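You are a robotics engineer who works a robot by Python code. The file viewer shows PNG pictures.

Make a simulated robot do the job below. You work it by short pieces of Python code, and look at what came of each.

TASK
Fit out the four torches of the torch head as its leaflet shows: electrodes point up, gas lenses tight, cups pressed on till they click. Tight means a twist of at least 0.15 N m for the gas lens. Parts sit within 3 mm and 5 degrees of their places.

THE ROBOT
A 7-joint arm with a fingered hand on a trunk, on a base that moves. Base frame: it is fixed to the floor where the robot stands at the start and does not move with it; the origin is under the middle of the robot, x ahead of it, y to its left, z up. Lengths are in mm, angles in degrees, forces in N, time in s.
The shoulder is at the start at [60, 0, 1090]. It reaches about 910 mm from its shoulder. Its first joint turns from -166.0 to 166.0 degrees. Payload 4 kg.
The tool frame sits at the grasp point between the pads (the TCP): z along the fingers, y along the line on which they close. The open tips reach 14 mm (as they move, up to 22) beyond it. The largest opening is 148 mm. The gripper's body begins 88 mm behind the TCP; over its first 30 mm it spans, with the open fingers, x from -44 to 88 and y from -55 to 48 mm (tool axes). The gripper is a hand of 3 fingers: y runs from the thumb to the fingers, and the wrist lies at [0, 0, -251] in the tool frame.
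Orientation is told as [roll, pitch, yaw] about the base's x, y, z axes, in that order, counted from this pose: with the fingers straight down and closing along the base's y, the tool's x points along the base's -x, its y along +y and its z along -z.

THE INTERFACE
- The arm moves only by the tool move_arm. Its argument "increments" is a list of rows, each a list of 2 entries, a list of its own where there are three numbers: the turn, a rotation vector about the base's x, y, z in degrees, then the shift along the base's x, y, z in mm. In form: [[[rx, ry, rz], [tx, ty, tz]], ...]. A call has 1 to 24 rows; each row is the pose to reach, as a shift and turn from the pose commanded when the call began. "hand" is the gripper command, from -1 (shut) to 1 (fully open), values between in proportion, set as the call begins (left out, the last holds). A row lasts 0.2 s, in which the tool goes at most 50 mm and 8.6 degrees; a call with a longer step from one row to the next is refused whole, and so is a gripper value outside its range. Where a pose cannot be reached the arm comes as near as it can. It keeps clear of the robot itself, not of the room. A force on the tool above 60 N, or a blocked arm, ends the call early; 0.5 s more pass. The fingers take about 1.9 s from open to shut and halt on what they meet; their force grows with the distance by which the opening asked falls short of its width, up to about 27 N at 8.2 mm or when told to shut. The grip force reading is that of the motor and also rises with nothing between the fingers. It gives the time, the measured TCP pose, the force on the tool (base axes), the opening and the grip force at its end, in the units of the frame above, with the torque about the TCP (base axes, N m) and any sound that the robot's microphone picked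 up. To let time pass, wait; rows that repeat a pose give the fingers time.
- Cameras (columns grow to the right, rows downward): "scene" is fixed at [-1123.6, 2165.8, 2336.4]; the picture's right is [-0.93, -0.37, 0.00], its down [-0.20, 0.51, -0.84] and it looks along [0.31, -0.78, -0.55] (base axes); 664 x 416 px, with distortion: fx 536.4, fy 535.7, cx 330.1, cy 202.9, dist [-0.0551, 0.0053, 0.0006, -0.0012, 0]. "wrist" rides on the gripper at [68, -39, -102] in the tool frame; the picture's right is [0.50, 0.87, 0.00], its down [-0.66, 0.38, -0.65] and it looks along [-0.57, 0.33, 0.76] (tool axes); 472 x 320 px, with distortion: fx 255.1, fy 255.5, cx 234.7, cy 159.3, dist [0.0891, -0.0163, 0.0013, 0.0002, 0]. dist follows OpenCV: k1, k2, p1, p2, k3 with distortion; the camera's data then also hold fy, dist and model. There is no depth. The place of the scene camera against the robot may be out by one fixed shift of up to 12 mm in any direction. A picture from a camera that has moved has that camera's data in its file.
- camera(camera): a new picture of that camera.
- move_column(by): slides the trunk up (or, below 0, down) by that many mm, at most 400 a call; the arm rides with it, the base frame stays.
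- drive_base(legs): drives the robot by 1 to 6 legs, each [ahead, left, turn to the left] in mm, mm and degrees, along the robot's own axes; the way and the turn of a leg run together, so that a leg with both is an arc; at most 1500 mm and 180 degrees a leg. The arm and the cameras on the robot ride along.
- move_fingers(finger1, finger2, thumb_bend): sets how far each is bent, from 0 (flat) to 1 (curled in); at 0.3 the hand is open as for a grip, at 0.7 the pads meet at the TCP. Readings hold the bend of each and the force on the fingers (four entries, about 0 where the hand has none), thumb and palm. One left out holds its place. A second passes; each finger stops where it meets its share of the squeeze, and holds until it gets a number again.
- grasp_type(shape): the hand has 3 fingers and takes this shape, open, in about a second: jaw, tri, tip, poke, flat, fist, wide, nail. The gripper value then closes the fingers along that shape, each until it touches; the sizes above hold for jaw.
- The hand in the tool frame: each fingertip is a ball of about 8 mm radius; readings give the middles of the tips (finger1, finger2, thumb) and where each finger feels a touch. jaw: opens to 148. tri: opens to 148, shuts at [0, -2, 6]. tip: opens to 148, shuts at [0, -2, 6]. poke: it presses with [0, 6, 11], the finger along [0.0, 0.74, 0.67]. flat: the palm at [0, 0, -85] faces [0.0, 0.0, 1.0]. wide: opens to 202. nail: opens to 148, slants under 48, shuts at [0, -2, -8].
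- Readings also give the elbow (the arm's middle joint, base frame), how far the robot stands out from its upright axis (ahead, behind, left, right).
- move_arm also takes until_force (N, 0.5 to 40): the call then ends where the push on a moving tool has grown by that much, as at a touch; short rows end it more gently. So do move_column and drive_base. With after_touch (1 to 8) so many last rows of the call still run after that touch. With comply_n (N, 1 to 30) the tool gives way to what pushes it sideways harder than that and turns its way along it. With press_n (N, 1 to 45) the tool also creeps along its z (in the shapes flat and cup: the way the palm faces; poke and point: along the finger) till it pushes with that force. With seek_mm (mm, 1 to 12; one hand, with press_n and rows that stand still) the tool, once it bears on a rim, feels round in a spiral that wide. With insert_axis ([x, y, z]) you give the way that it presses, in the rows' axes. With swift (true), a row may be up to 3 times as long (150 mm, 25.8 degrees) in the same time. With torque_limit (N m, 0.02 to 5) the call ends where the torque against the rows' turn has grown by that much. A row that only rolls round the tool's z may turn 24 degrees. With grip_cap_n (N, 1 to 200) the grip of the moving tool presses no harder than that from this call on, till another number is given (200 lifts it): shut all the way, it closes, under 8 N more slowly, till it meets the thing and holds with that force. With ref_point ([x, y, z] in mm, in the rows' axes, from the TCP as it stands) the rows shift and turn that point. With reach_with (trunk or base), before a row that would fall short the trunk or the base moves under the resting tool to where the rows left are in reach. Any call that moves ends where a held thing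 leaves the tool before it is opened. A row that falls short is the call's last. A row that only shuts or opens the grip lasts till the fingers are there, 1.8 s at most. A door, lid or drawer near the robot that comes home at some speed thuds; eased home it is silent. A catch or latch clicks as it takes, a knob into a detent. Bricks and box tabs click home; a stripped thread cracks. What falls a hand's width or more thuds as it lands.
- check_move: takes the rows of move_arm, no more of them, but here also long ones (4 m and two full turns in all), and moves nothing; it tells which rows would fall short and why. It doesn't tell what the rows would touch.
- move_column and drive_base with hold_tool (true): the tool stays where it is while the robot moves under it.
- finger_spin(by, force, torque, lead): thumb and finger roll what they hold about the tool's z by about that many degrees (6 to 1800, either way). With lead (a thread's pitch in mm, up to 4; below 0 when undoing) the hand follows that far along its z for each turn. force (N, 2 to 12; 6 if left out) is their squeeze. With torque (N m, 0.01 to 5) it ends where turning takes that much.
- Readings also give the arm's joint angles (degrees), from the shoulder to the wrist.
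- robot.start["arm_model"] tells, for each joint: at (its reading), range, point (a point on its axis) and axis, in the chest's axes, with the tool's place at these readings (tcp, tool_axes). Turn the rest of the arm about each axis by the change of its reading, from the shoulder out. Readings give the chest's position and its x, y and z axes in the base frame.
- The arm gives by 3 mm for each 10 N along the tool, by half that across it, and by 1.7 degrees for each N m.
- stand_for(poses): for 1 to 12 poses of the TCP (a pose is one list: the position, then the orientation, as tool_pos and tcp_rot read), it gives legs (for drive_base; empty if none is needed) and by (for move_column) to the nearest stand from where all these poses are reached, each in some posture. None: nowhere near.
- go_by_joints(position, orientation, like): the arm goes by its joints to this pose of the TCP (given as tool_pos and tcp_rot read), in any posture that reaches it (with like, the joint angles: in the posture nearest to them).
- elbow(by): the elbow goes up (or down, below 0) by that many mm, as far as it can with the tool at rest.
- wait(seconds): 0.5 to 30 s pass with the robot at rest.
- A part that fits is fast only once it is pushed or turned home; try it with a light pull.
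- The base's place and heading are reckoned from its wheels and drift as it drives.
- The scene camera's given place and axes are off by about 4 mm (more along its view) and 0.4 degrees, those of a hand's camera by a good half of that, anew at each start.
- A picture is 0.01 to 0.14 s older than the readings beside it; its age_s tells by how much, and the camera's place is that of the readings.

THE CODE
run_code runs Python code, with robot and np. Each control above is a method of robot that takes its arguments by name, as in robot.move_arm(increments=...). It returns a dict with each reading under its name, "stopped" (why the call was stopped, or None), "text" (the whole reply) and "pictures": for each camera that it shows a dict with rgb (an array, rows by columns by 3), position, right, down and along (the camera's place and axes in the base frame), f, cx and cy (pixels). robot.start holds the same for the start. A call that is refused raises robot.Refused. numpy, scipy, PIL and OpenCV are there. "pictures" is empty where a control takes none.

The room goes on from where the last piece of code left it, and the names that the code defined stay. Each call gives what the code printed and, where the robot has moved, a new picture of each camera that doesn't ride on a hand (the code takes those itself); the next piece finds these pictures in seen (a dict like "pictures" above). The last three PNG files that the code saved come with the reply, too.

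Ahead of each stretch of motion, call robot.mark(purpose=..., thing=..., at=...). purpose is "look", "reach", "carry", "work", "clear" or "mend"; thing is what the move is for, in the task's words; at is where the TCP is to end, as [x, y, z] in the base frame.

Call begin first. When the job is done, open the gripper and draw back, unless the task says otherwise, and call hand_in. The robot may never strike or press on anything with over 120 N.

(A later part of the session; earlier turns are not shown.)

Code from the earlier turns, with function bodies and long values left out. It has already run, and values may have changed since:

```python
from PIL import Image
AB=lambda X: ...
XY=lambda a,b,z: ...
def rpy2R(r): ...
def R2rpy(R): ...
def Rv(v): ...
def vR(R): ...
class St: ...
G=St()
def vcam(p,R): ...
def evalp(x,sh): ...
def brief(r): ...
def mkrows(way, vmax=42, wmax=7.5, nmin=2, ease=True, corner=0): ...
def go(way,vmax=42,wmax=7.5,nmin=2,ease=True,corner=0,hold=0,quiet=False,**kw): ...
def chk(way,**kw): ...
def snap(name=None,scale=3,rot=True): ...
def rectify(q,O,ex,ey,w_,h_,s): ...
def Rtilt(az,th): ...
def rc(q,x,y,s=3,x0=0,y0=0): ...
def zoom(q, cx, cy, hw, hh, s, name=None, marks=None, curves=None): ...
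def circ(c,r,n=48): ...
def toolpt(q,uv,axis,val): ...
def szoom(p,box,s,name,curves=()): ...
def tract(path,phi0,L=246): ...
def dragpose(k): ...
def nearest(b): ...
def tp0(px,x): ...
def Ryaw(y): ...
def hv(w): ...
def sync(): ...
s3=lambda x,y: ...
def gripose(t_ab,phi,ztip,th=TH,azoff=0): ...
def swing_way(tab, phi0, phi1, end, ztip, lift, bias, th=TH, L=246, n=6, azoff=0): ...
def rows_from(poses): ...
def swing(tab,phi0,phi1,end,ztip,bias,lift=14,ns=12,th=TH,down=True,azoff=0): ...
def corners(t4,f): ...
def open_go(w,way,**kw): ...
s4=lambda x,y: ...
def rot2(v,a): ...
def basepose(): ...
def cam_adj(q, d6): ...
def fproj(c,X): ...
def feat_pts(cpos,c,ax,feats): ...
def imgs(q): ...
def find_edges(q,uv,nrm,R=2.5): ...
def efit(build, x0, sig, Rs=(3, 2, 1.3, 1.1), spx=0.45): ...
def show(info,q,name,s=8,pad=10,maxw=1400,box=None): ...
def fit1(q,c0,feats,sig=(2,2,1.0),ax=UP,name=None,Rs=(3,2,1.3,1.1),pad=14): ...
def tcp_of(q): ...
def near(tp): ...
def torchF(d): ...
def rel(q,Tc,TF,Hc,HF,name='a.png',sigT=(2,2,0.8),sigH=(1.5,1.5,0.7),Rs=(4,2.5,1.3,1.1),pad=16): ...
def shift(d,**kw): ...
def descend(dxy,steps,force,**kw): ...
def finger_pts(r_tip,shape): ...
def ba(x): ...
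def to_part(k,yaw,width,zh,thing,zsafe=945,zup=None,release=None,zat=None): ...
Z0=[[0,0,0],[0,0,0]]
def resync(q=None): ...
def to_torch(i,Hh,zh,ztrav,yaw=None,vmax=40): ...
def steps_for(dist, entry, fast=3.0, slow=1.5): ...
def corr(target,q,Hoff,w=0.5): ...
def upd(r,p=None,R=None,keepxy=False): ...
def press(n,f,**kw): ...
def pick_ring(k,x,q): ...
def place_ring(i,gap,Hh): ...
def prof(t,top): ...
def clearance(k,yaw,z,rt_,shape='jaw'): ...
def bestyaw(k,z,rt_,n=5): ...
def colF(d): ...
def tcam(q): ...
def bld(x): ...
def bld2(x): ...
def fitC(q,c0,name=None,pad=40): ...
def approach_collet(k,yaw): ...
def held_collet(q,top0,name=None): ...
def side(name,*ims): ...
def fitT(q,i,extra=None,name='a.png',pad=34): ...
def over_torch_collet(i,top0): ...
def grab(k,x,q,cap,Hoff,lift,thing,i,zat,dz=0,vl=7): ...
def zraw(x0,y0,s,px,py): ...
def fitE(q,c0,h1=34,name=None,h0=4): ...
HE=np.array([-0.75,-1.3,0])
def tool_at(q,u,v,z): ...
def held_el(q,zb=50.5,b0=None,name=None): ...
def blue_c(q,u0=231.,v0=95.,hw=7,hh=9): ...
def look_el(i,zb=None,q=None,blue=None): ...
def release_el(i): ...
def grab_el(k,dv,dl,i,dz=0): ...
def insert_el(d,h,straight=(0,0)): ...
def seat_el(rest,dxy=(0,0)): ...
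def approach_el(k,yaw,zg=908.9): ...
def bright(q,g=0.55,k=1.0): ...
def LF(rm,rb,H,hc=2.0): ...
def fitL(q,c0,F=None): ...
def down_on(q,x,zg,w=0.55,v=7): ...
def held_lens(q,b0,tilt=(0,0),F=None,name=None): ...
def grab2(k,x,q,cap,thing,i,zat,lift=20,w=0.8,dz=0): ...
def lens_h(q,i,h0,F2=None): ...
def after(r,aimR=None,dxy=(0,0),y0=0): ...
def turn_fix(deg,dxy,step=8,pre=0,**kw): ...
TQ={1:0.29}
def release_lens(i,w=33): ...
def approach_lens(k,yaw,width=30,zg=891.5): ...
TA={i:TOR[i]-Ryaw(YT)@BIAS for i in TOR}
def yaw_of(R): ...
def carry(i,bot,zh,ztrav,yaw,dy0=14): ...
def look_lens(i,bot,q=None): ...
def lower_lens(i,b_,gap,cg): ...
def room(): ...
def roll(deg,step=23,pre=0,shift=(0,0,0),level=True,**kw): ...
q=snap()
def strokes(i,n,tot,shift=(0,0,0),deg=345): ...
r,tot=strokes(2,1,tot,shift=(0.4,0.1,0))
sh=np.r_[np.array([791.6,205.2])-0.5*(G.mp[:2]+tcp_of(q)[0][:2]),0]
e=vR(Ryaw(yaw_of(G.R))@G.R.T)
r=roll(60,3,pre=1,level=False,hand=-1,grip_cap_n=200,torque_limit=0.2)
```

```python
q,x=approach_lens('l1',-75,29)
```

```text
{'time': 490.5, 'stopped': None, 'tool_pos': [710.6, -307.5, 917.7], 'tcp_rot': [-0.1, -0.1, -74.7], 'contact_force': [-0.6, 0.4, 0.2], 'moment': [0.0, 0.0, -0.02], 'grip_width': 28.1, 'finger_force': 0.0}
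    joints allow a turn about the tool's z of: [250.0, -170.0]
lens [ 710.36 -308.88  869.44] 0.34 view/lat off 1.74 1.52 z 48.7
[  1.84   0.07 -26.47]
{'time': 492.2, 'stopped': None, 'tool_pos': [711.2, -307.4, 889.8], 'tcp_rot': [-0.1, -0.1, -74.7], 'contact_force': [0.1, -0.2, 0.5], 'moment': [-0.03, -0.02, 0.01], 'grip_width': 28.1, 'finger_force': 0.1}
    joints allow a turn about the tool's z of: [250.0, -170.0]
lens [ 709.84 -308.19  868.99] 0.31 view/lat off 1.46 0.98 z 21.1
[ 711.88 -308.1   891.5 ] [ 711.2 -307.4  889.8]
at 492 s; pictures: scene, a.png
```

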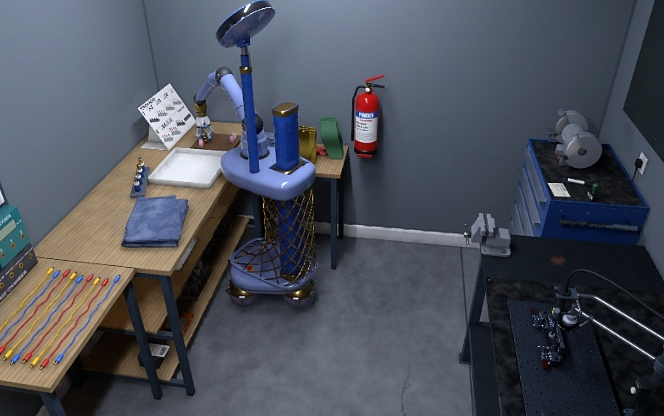

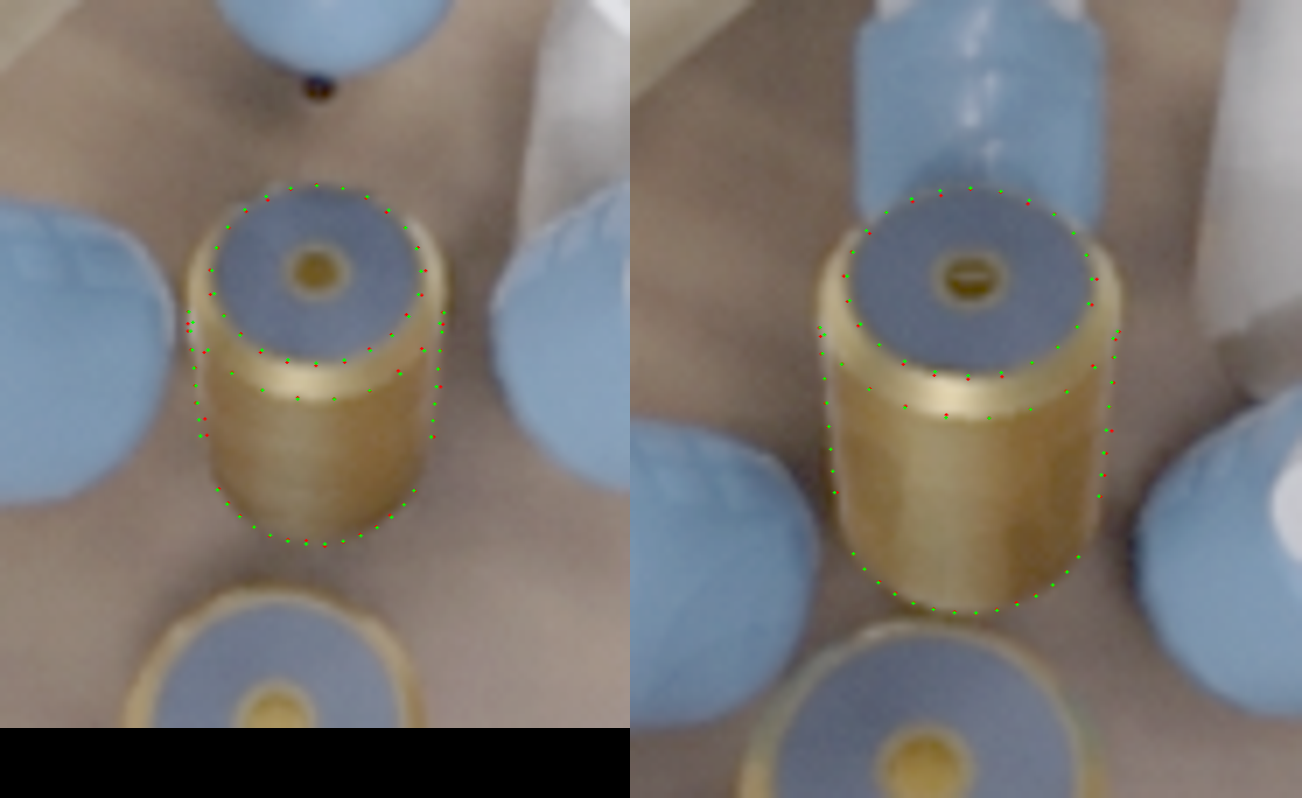

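```python
q,zb=grab2('l1',x,q,7.5,'gas lens',3,946,dz=0.8); print(zb)
bot,top,a1=held_lens(q,np.r_[HE[:2],zb],name='b.png')
if G.last['grip_width']>12:
    q=carry(3,bot,968+bot[2]+7,1006,62)
    q,b_,gap,cg,Tn=look_lens(3,bot,q)
```

```text
{'time': 493.3, 'stopped': None, 'tool_pos': [713.3, -308.6, 890.0], 'tcp_rot': [-0.1, -0.1, -74.7], 'contact_force': [-0.1, 0.9, -0.7], 'moment': [0.02, -0.01, -0.03], 'grip_width': 14.8, 'finger_force': 7.5}
    mean force: [0.06, -0.04, 0.38]
    touch: [[8.1, 5.7, 5.5], [-8.9, 5.0, 6.4], [-0.3, -9.9, 6.0]]
    joints allow a turn about the tool's z of: [250.0, -170.0]
[5.1, 5.8, 0.0, 0.1, 5.4, 0.0] [[14.5, 8.1, 5.7], [-14.2, 8.1, 6.2], [0.8, -16.1, 5.6]]
[0.4, 0.3, -1.1] 14.8 [6.5, 7.3, 0.1, 0.0, 6.4, 0.0] None
21.612899807995973
held bot [-0.1  -0.67 21.62] v/l -0.25 -0.63 tilt v/l -0.4 -0.9 0.39
{'time': 498.8, 'stopped': None, 'tool_pos': [753.2, 270.1, 996.6], 'tcp_rot': [0.0, 0.0, 61.7], 'contact_force': [0.1, -0.6, -0.3], 'moment': [-0.01, 0.0, 0.04], 'grip_width': 15.4, 'finger_force': 7.5}
    touch: [[7.7, 5.9, 5.2], [-9.3, 4.9, 6.2], [-1.5, -9.7, 6.2]]
    joints allow a turn about the tool's z of: [300.0, -70.0]
[6.2, 7.4, 0.0, 0.0, 6.1, 0.0]
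held bot [-1.28 -0.55 22.08] v/l 0.83 -1.12 tilt v/l -1.5 -0.3 0.54
torch [753.64 266.62 929.25] 0.13
gap [ -0.09  -3.58 -45.92] v/l -3.61 0.13 cmd gap [ -0.45  -1.1  -45.31] z cam/tool/cmd 997.2 996.6 996.6226376381921
at 499 s; pictures: scene, b.png, a.png
```

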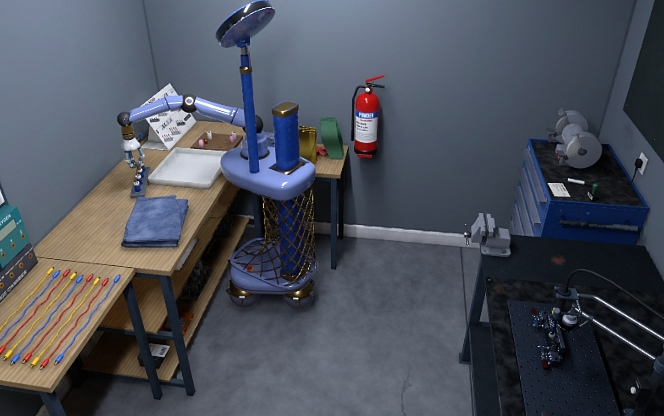

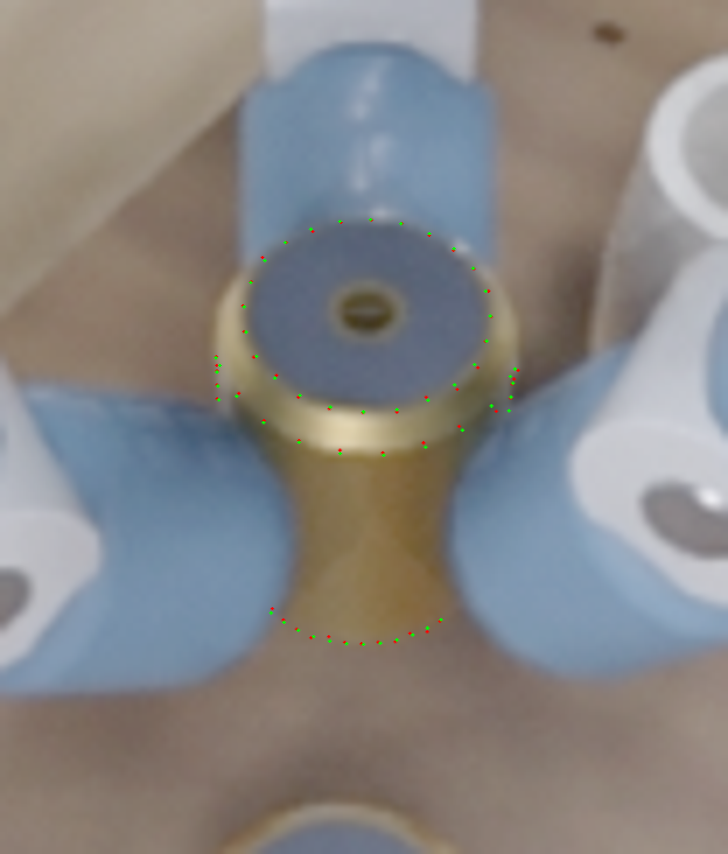

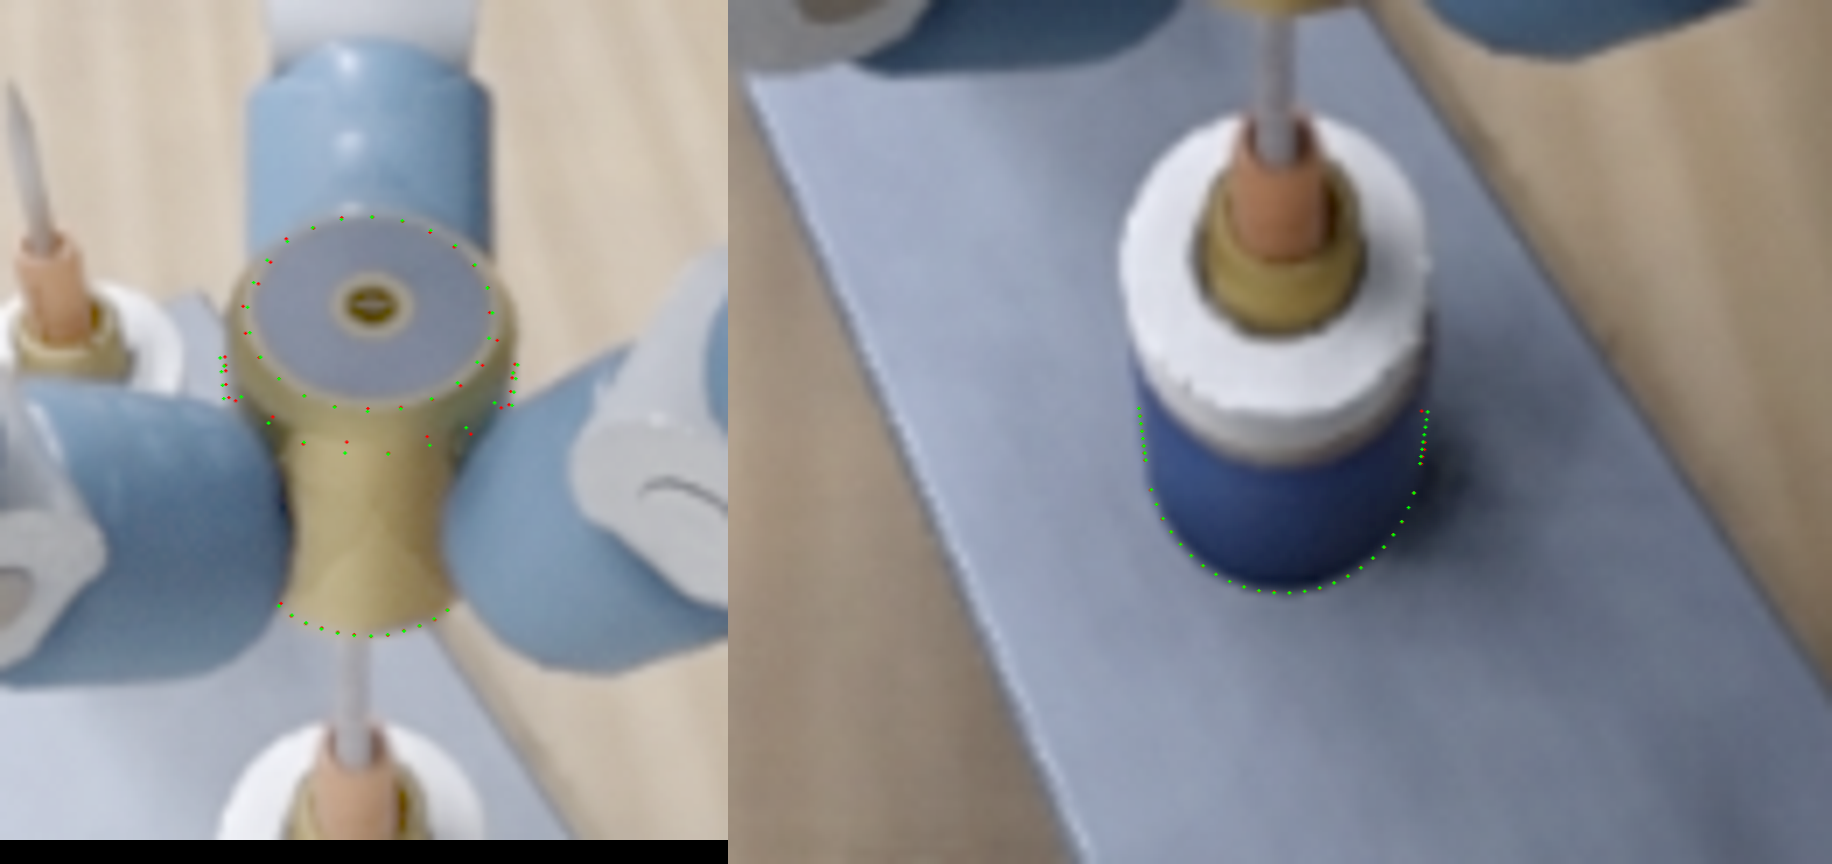

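```python
r,b_,gap,cg=lower_lens(3,b_,gap,cg)
```

```text
{'time': 500.5, 'stopped': None, 'tool_pos': [753.2, 266.2, 974.3], 'tcp_rot': [0.1, 0.0, 62.3], 'contact_force': [-0.8, -0.4, 0.3], 'moment': [0.02, 0.04, 0.0], 'grip_width': 15.4, 'finger_force': 7.2}
    touch: [[7.8, 5.8, 6.7], [-9.1, 5.1, 5.8], [-1.6, -10.4, 5.2]]
    joints allow a turn about the tool's z of: [300.0, -70.0]
held bot [-1.34 -0.3  22.42] v/l 1.01 -0.93 tilt v/l -1.1 -0.5 0.54
torch [752.66 265.72 929.12] 0.17
gap [  1.06  -1.37 -23.03] v/l -1.43 -1.02 cmd gap [ -0.03   1.31 -23.06] z cam/tool/cmd 974.6 974.3 974.7073167973654
{'time': 503.6, 'stopped': None, 'tool_pos': [753.9, 264.8, 951.4], 'tcp_rot': [0.1, 0.0, 62.3], 'contact_force': [-0.2, -0.1, -1.2], 'moment': [0.04, -0.02, 0.02], 'grip_width': 15.7, 'finger_force': 7.3}
    touch: [[7.9, 6.1, 6.3], [-8.8, 6.0, 6.1], [-1.8, -9.2, 5.9]]
    joints allow a turn about the tool's z of: [300.0, -70.0]
held bot [-1.04 -0.67 22.37] v/l 0.56 -1.1 tilt v/l 0.1 2.0 0.55
torch [754.14 266.81 929.42] 0.13
gap [ 0.06  1.65 -1.05] v/l 1.64 -0.12 cmd gap [-1.05  2.85 -0.48] z cam/tool/cmd 952.8 951.4 952.0742467465835
at 504 s; pictures: scene, a.png
```

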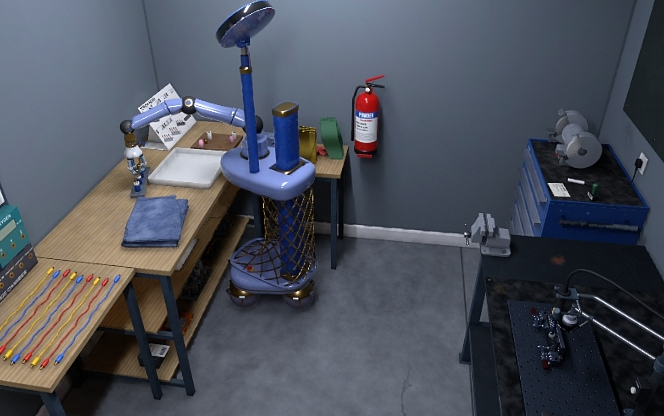

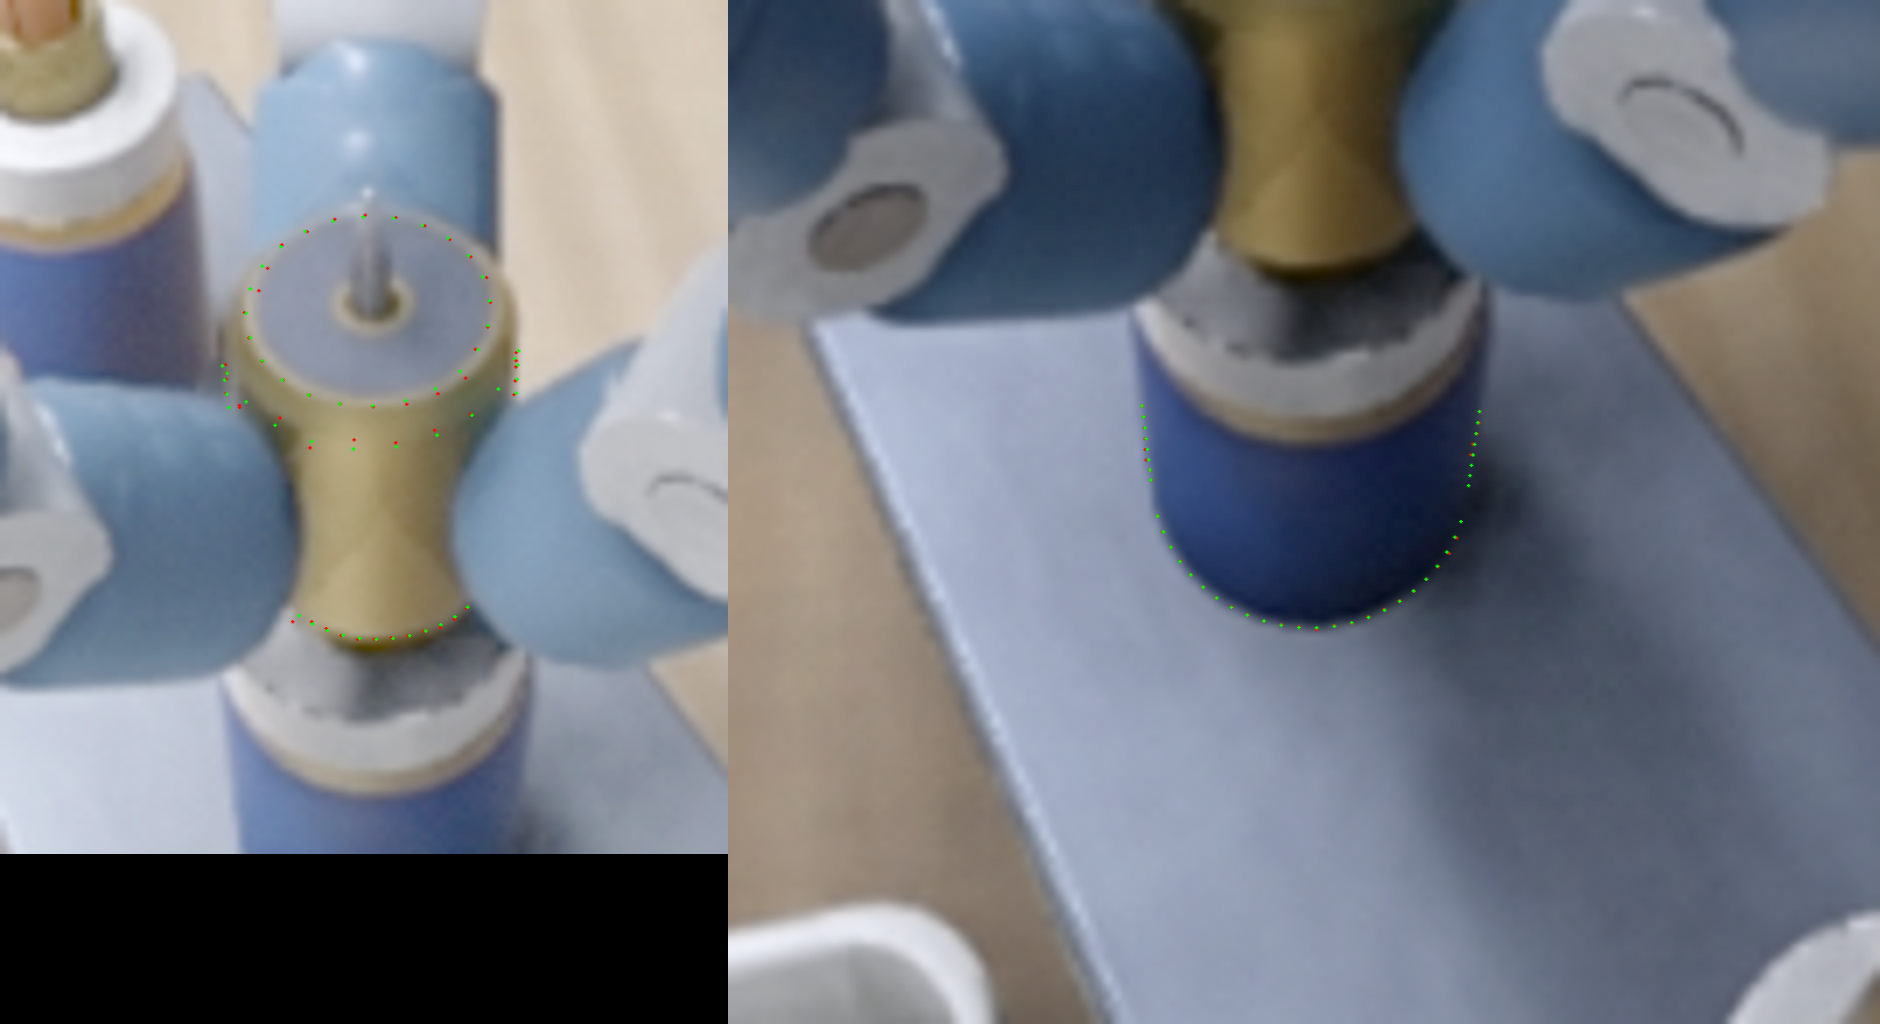

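```python
r=descend([-0.1,1.4],[0.5,1.0,1.3]+[1.1]*8,3.0)
q,b_,gap,cg,Tn=look_lens(3,b_)
def first_stroke(i):
    robot.mark(purpose='work',thing='gas lens',at=[round(TA[i][0]),round(TA[i][1]),941])
    deg=room()[0]-15
    r=roll(deg,22,level=False,press_n=2.5,torque_limit=0.12,grip_cap_n=9)
    q=snap(); h,a=lens_h(q,i,-6); Image.fromarray(a).save('b.png'); print(room(),deg); return r,deg
if r['stopped'] and 4.3<gap[2]<7.5:
    r,tot=first_stroke(3)
```

```text
{'time': 506.0, 'stopped': "stopped in row 9: the force on the tool changed by as much as was asked; the commanded pose now lies on the row's line, as far along as the tool got", 'tool_pos': [752.9, 266.2, 944.4], 'tcp_rot': [0.1, 0.0, 62.3], 'contact_force': [0.4, -0.9, 0.0], 'moment': [-0.04, -0.06, 0.03], 'grip_width': 16.4, 'finger_force': 8.1}
    touch: [[7.6, 5.9, 5.0], [-8.7, 4.5, 5.9], [-1.4, -10.0, 5.1]]
    joints allow a turn about the tool's z of: [300.0, -70.0]
    stopped in row 9: the force on the tool changed by as much as was asked; the commanded pose now lies on the row's line, as far along as the tool got
held bot [-1.24 -0.25 22.15] v/l 0.94 -0.84 tilt v/l -0.9 0.6 0.57
torch [754.06 267.04 929.63] 0.12
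gap [ 0.35 -0.43  5.8 ] v/l -0.44 -0.34 cmd gap [-0.68  1.08  6.98] z cam/tool/cmd 946.0 944.4 944.4
t 509.2 pos [753.6, 265.7, 944.7] [-0.4, 0.0, 137.0] F [2.0, 3.1, 2.9] M [0.03, -0.02, 0.05] w 15.3 [6.9, 10.4, 0.1, 0.0, 9.1, 0.1] j7 161.6 None []
torch [753.8  267.81 929.53] 0.2
lens bottom rel stud top -6.28 +- 0.31 [754.13 267.76 930.46] 0.4
(20.0, -360.0) 285.0
at 509 s; pictures: scene, a.png, b.png
```

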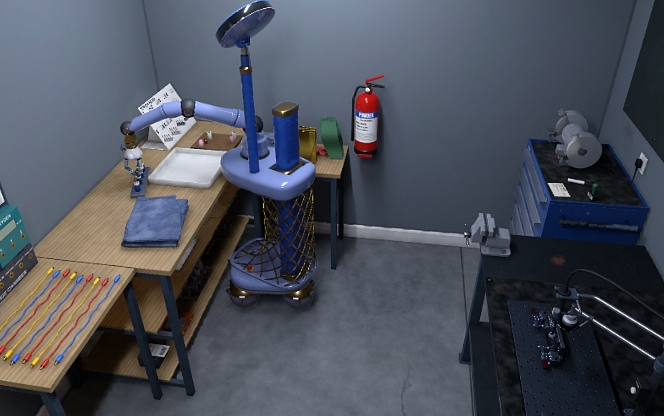

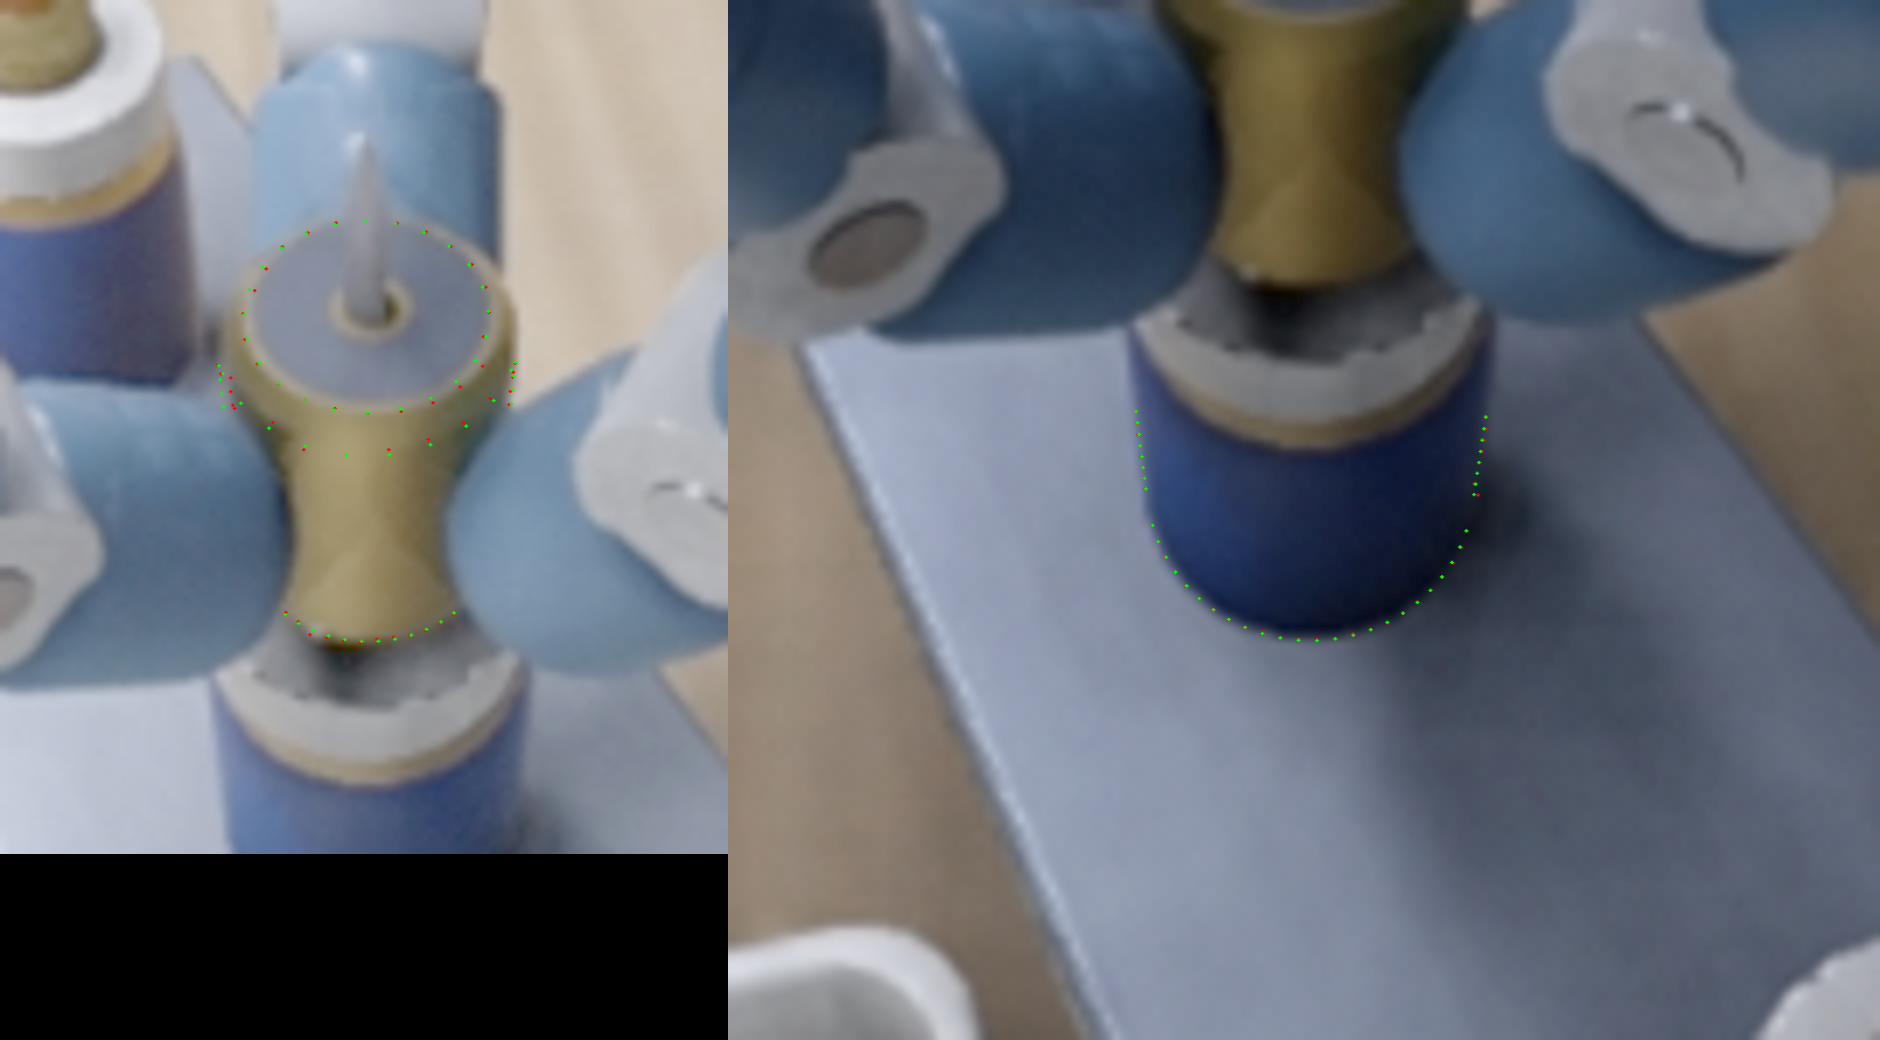

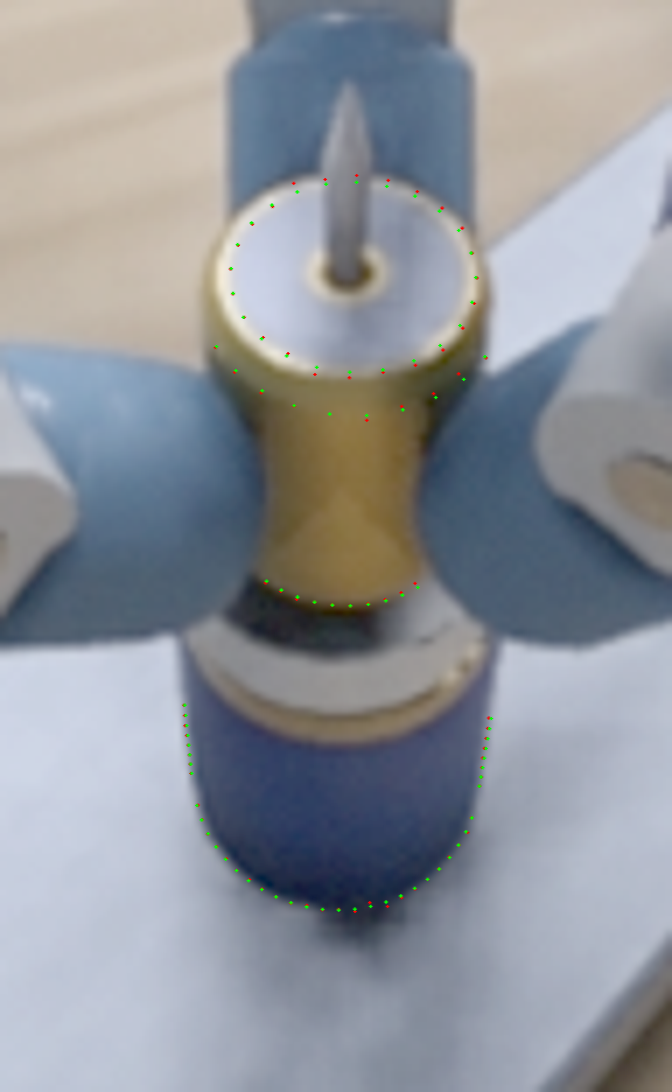

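```python
r,tot=strokes(3,3,tot,shift=(0.3,0.5,0))
```

```text
t 514.0 pos [754.0, 265.5, 943.2] [0.2, 0.3, 122.5] F [-0.6, 0.1, 0.4] M [-0.01, -0.02, 0.01] w 24.0 [0.0, 0.1, 0.1, 0.1, 0.1, 0.1] j7 -161.6 None []
t 518.0 pos [754.3, 265.4, 942.2] [-0.1, -0.1, 136.9] F [-2.0, -1.5, -0.4] M [0.03, 0.02, 0.0] w 14.7 [7.3, 11.3, 0.1, 0.0, 9.8, 0.1] j7 161.7 None []
torch [752.94 269.78 928.84] 0.24
lens bottom rel stud top -7.31 +- 0.31 [753.27 269.77 929.64] 0.46
total 630.0 (20.0, -360.0)
t 522.5 pos [754.8, 265.7, 942.2] [0.1, 0.0, 122.1] F [0.3, 0.6, -0.1] M [0.01, 0.01, 0.0] w 24.2 [0.0, 0.0, 0.0, 0.1, 0.0, 0.0] j7 -161.1 None []
t 526.7 pos [753.2, 266.0, 941.5] [-0.1, 0.1, 136.8] F [0.8, 3.7, -0.2] M [0.05, 0.02, 0.03] w 16.4 [7.3, 9.1, 0.0, 0.0, 9.5, 0.1] j7 161.7 None []
torch [753.18 269.01 928.96] 0.23
lens bottom rel stud top -8.66 +- 0.31 [753.36 268.99 929.43] 0.49
total 975.0 (20.0, -360.0)
t 531.0 pos [752.4, 265.7, 943.2] [0.2, 0.2, 122.1] F [0.0, 0.0, -0.6] M [-0.02, 0.02, 0.01] w 24.0 [0.0, 0.0, 0.0, 0.0, 0.0, 0.1] j7 -160.6 None []
t 535.2 pos [753.1, 266.0, 941.0] [0.0, 0.0, 137.0] F [1.7, 1.4, 0.2] M [0.04, 0.01, 0.01] w 16.3 [7.8, 9.3, 0.1, 0.1, 8.9, 0.0] j7 161.9 None []
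torch [752.78 267.73 929.22] 0.2
lens bottom rel stud top -9.06 +- 0.31 [753.12 267.69 930.06] 0.53
total 1320.0 (20.0, -360.0)
at 535 s; pictures: scene, a.png
```

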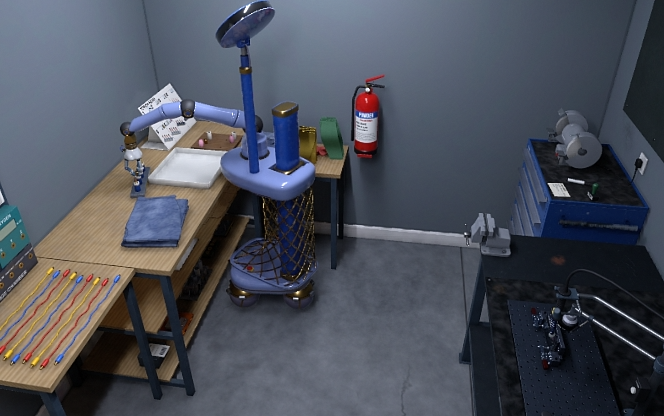

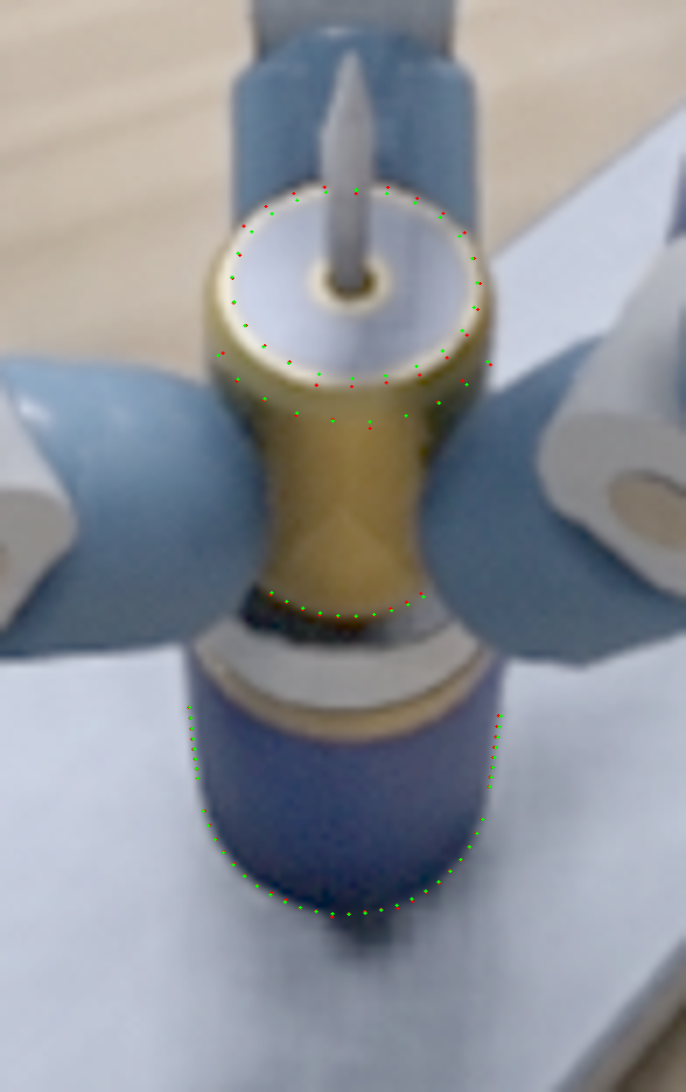

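```python
def last_stroke(i,tot,shift,back=315):
    r=roll(-back,23.2,pre=1,shift=shift,hand=hv(25)); y0=r['tcp_rot'][2]
    fast=1485-tot; n=int(np.ceil(fast/23)); m=23-n
    ang=np.r_[np.arange(1,n+1)*fast/n, fast+np.cumsum(np.r_[12,9,[6]*(m-2)])]
    rows=[Z0]+[[[0,0,-round(float(a),2)],[0,0,0]] for a in ang]
    r=robot.move_arm(increments=rows,hand=-1,grip_cap_n=200,torque_limit=0.2); after(r,Rv(np.array([0,0,-ang[-1]]))@G.R)
    tot+=(y0-r['tcp_rot'][2])%360; print('total',tot,room(),r['fingertips']); return r,tot
r,tot=last_stroke(3,tot,(0.25,0.25,0))
```

```text
t 539.3 pos [753.9, 266.2, 940.7] [0.0, 0.1, 92.2] F [0.7, 0.3, 0.4] M [0.0, 0.04, -0.01] w 24.7 [0.0, 0.0, 0.0, 0.0, 0.1, 0.0] j7 -132.1 None []
t 542.6 pos [752.5, 268.2, 939.8] [-0.1, 0.0, -95.9] F [-1.0, -1.1, -0.2] M [-0.06, -0.03, 0.19] w 15.4 [25.4, 29.9, 0.1, 0.0, 25.0, 0.1] j7 44.3 stopped in row 13: the torque grew by the amount asked; the commanded pose is now the measured one []
total 1508.1 (140.0, -230.0) [[14.2, 3.0, 4.7], [-11.8, 9.7, 6.3], [0.2, -14.3, 5.3]]
at 543 s; pictures: scene
```

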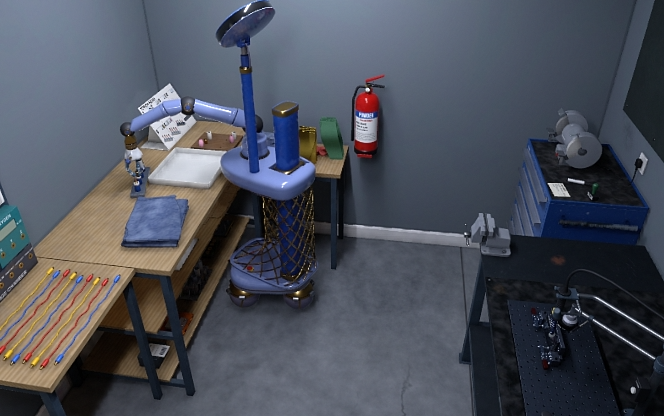

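```python
r=roll(7,1.75,level=False,torque_limit=0.08)
TQ[3]=r['moment'][2]
if r['moment'][2]>0.2: release_lens(3,29)
for z in (891,): bestyaw('l2',z,(22.5,16),8)
```

```text
t 543.5 pos [752.6, 268.5, 939.8] [-0.1, 0.0, -97.1] F [-0.6, 1.1, 0.4] M [-0.02, -0.04, 0.3] w 15.5 [27.6, 31.4, 0.1, 0.0, 24.6, 0.0] j7 45.5 stopped in row 3: the torque grew by the amount asked; the commanded pose is now the measured one []
torch [750.01 267.38 929.75] 0.24
lens bottom rel stud top -9.4 +- 0.29 [750.08 267.31 929.55] 0.3
[0.1, 0.0, 0.4] [-0.02, -0.02, 0.01]
l2 [(9.7, -132, 'p1'), (9.6, -129, 'w1'), (8.5, -135, 'p1'), (8.0, -126, 'w1'), (7.0, -138, 'p1'), (6.5, -123, 'w1'), (5.5, -21, 'p1'), (5.5, -141, 'p1')]
at 545 s; pictures: scene, b.png
```

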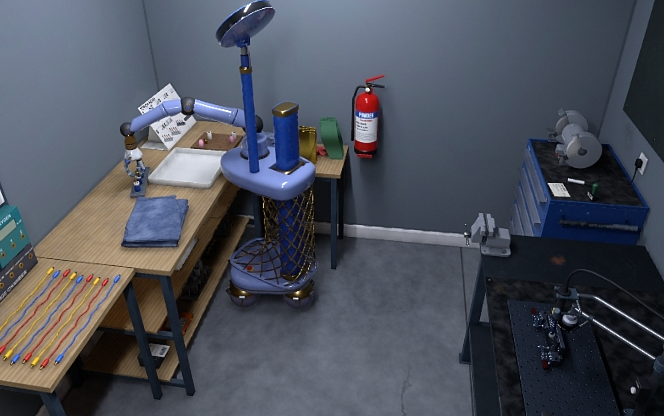

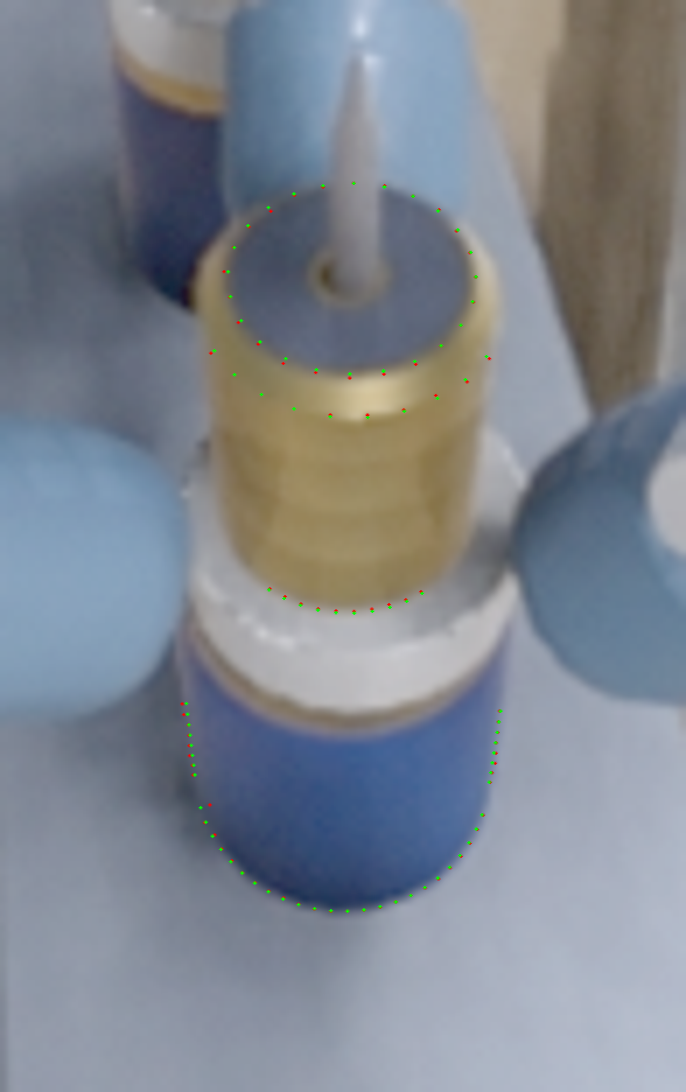

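```python
print(clearance('l2',-10.5,891,(22.5,16)))
q,x=approach_lens('l2',-10.5,29)
```

```text
(np.float64(10.349772403878958), 'p1')
{'time': 548.5, 'stopped': None, 'tool_pos': [687.7, -284.7, 921.6], 'tcp_rot': [-0.1, 0.1, -10.3], 'contact_force': [0.2, 0.3, 0.5], 'moment': [0.0, 0.0, -0.01], 'grip_width': 30.9, 'finger_force': 0.1}
    joints allow a turn about the tool's z of: [320.0, -110.0]
lens [ 688.46 -282.81  869.68] 0.37 view/lat off 2.9 3.3 z 51.7
[  1.4    3.74 -30.  ]
{'time': 550.2, 'stopped': None, 'tool_pos': [686.5, -279.0, 888.4], 'tcp_rot': [-0.1, 0.1, -10.4], 'contact_force': [-0.6, 0.8, 0.4], 'moment': [0.0, 0.05, -0.04], 'grip_width': 30.9, 'finger_force': 0.0}
    joints allow a turn about the tool's z of: [320.0, -110.0]
lens [ 688.72 -282.5   869.6 ] 0.38 view/lat off 1.65 -2.34 z 20.6
[ 688.12 -281.25  891.5 ] [ 686.5 -279.   888.4]
at 550 s; pictures: scene, a.png
```

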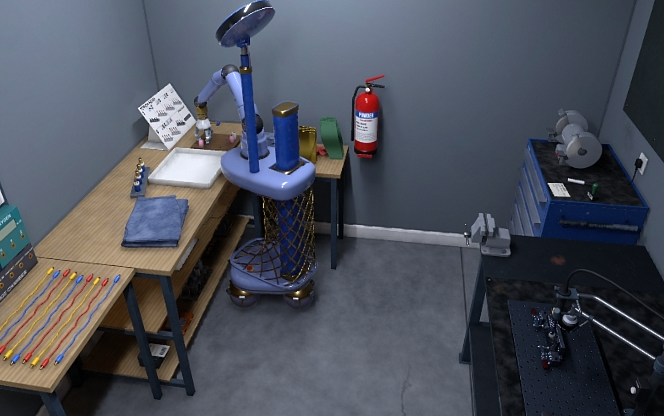

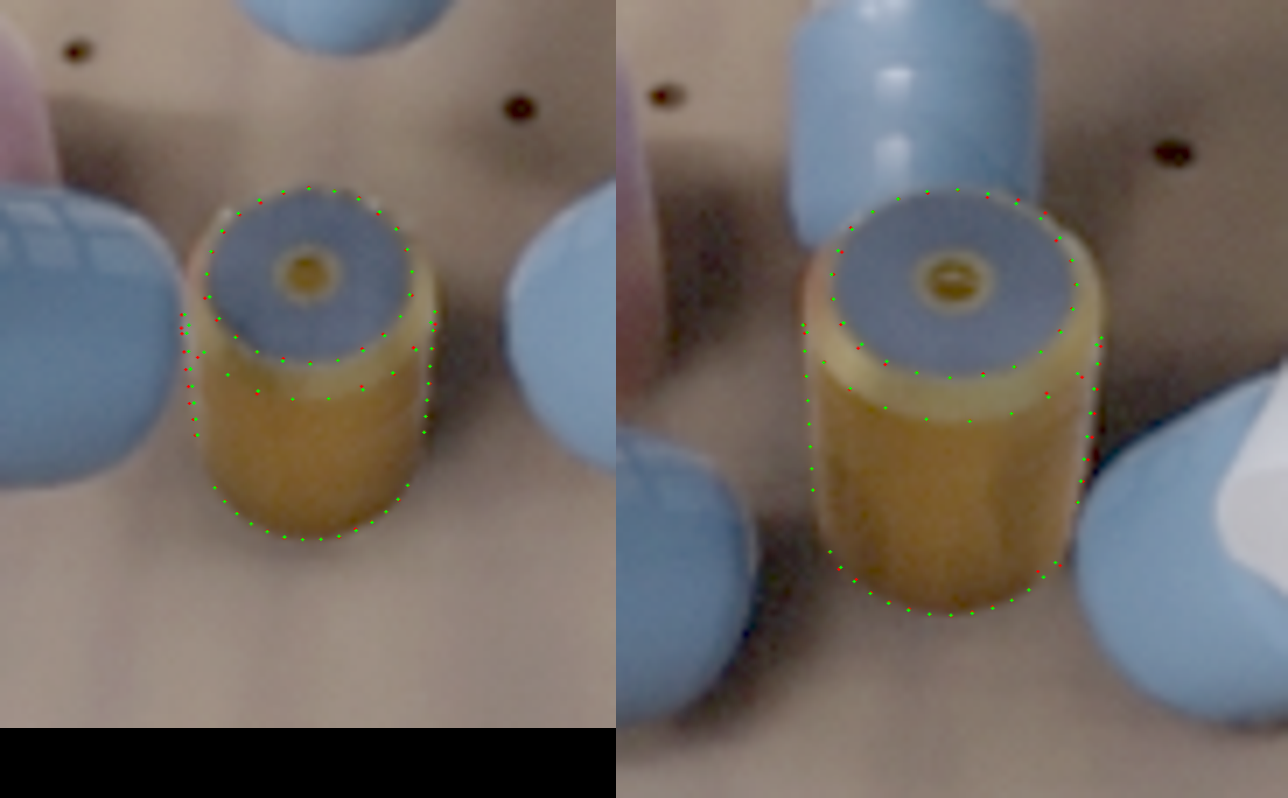

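```python
q,zb=grab2('l2',x,q,7.5,'gas lens',4,946,dz=2.0,w=0.85); print(zb)
bot,top,a1=held_lens(q,np.r_[HE[:2],zb],name='b.png')
if G.last['grip_width']>12:
    q=carry(4,bot,968+bot[2]+7.5,1006,100)
    q,b_,gap,cg,Tn=look_lens(4,bot,q)
```

```text
{'time': 551.9, 'stopped': None, 'tool_pos': [688.7, -280.5, 890.3], 'tcp_rot': [-0.1, 0.0, -10.4], 'contact_force': [-0.4, 0.4, 0.6], 'moment': [0.01, 0.02, 0.01], 'grip_width': 18.2, 'finger_force': 4.8}
    mean force: [-0.35, 0.06, -0.04]
    touch: [[9.2, 4.2, 5.5], [-9.8, 4.6, 5.1], [1.1, -9.6, 5.0]]
    joints allow a turn about the tool's z of: [320.0, -110.0]
[4.0, 4.0, 0.1, 0.1, 4.2, 0.1] [[14.7, 7.5, 5.0], [-14.8, 8.6, 4.9], [0.1, -15.8, 5.7]]
[-0.4, 0.6, -0.7] 18.2 [3.8, 4.0, 0.0, 0.0, 4.2, 0.1] None
21.840695181278534
held bot [-0.18 -1.17 22.01] v/l -0.43 -1.1 tilt v/l -0.0 -1.2 0.48
{'time': 557.3, 'stopped': None, 'tool_pos': [713.8, 330.1, 996.0], 'tcp_rot': [0.0, 0.1, 100.1], 'contact_force': [-0.2, -0.7, -0.3], 'moment': [-0.03, 0.01, 0.01], 'grip_width': 18.0, 'finger_force': 7.4}
    touch: [[9.5, 4.3, 5.7], [-9.6, 5.6, 5.3], [0.3, -9.9, 4.6]]
    joints allow a turn about the tool's z of: [320.0, -40.0]
[6.0, 6.1, 0.0, 0.0, 7.0, 0.0]
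held bot [-0.35 -1.21 21.68] v/l -0.3 -1.22 tilt v/l -2.5 0.0 0.51
torch [716.37 330.25 929.33] 0.14
gap [  0.22  -1.27 -46.21] v/l -1.01 0.65 cmd gap [ -0.01  -0.17 -46.72] z cam/tool/cmd 997.2 996.0 997.5104573905686
at 557 s; pictures: scene, b.png, a.png
```

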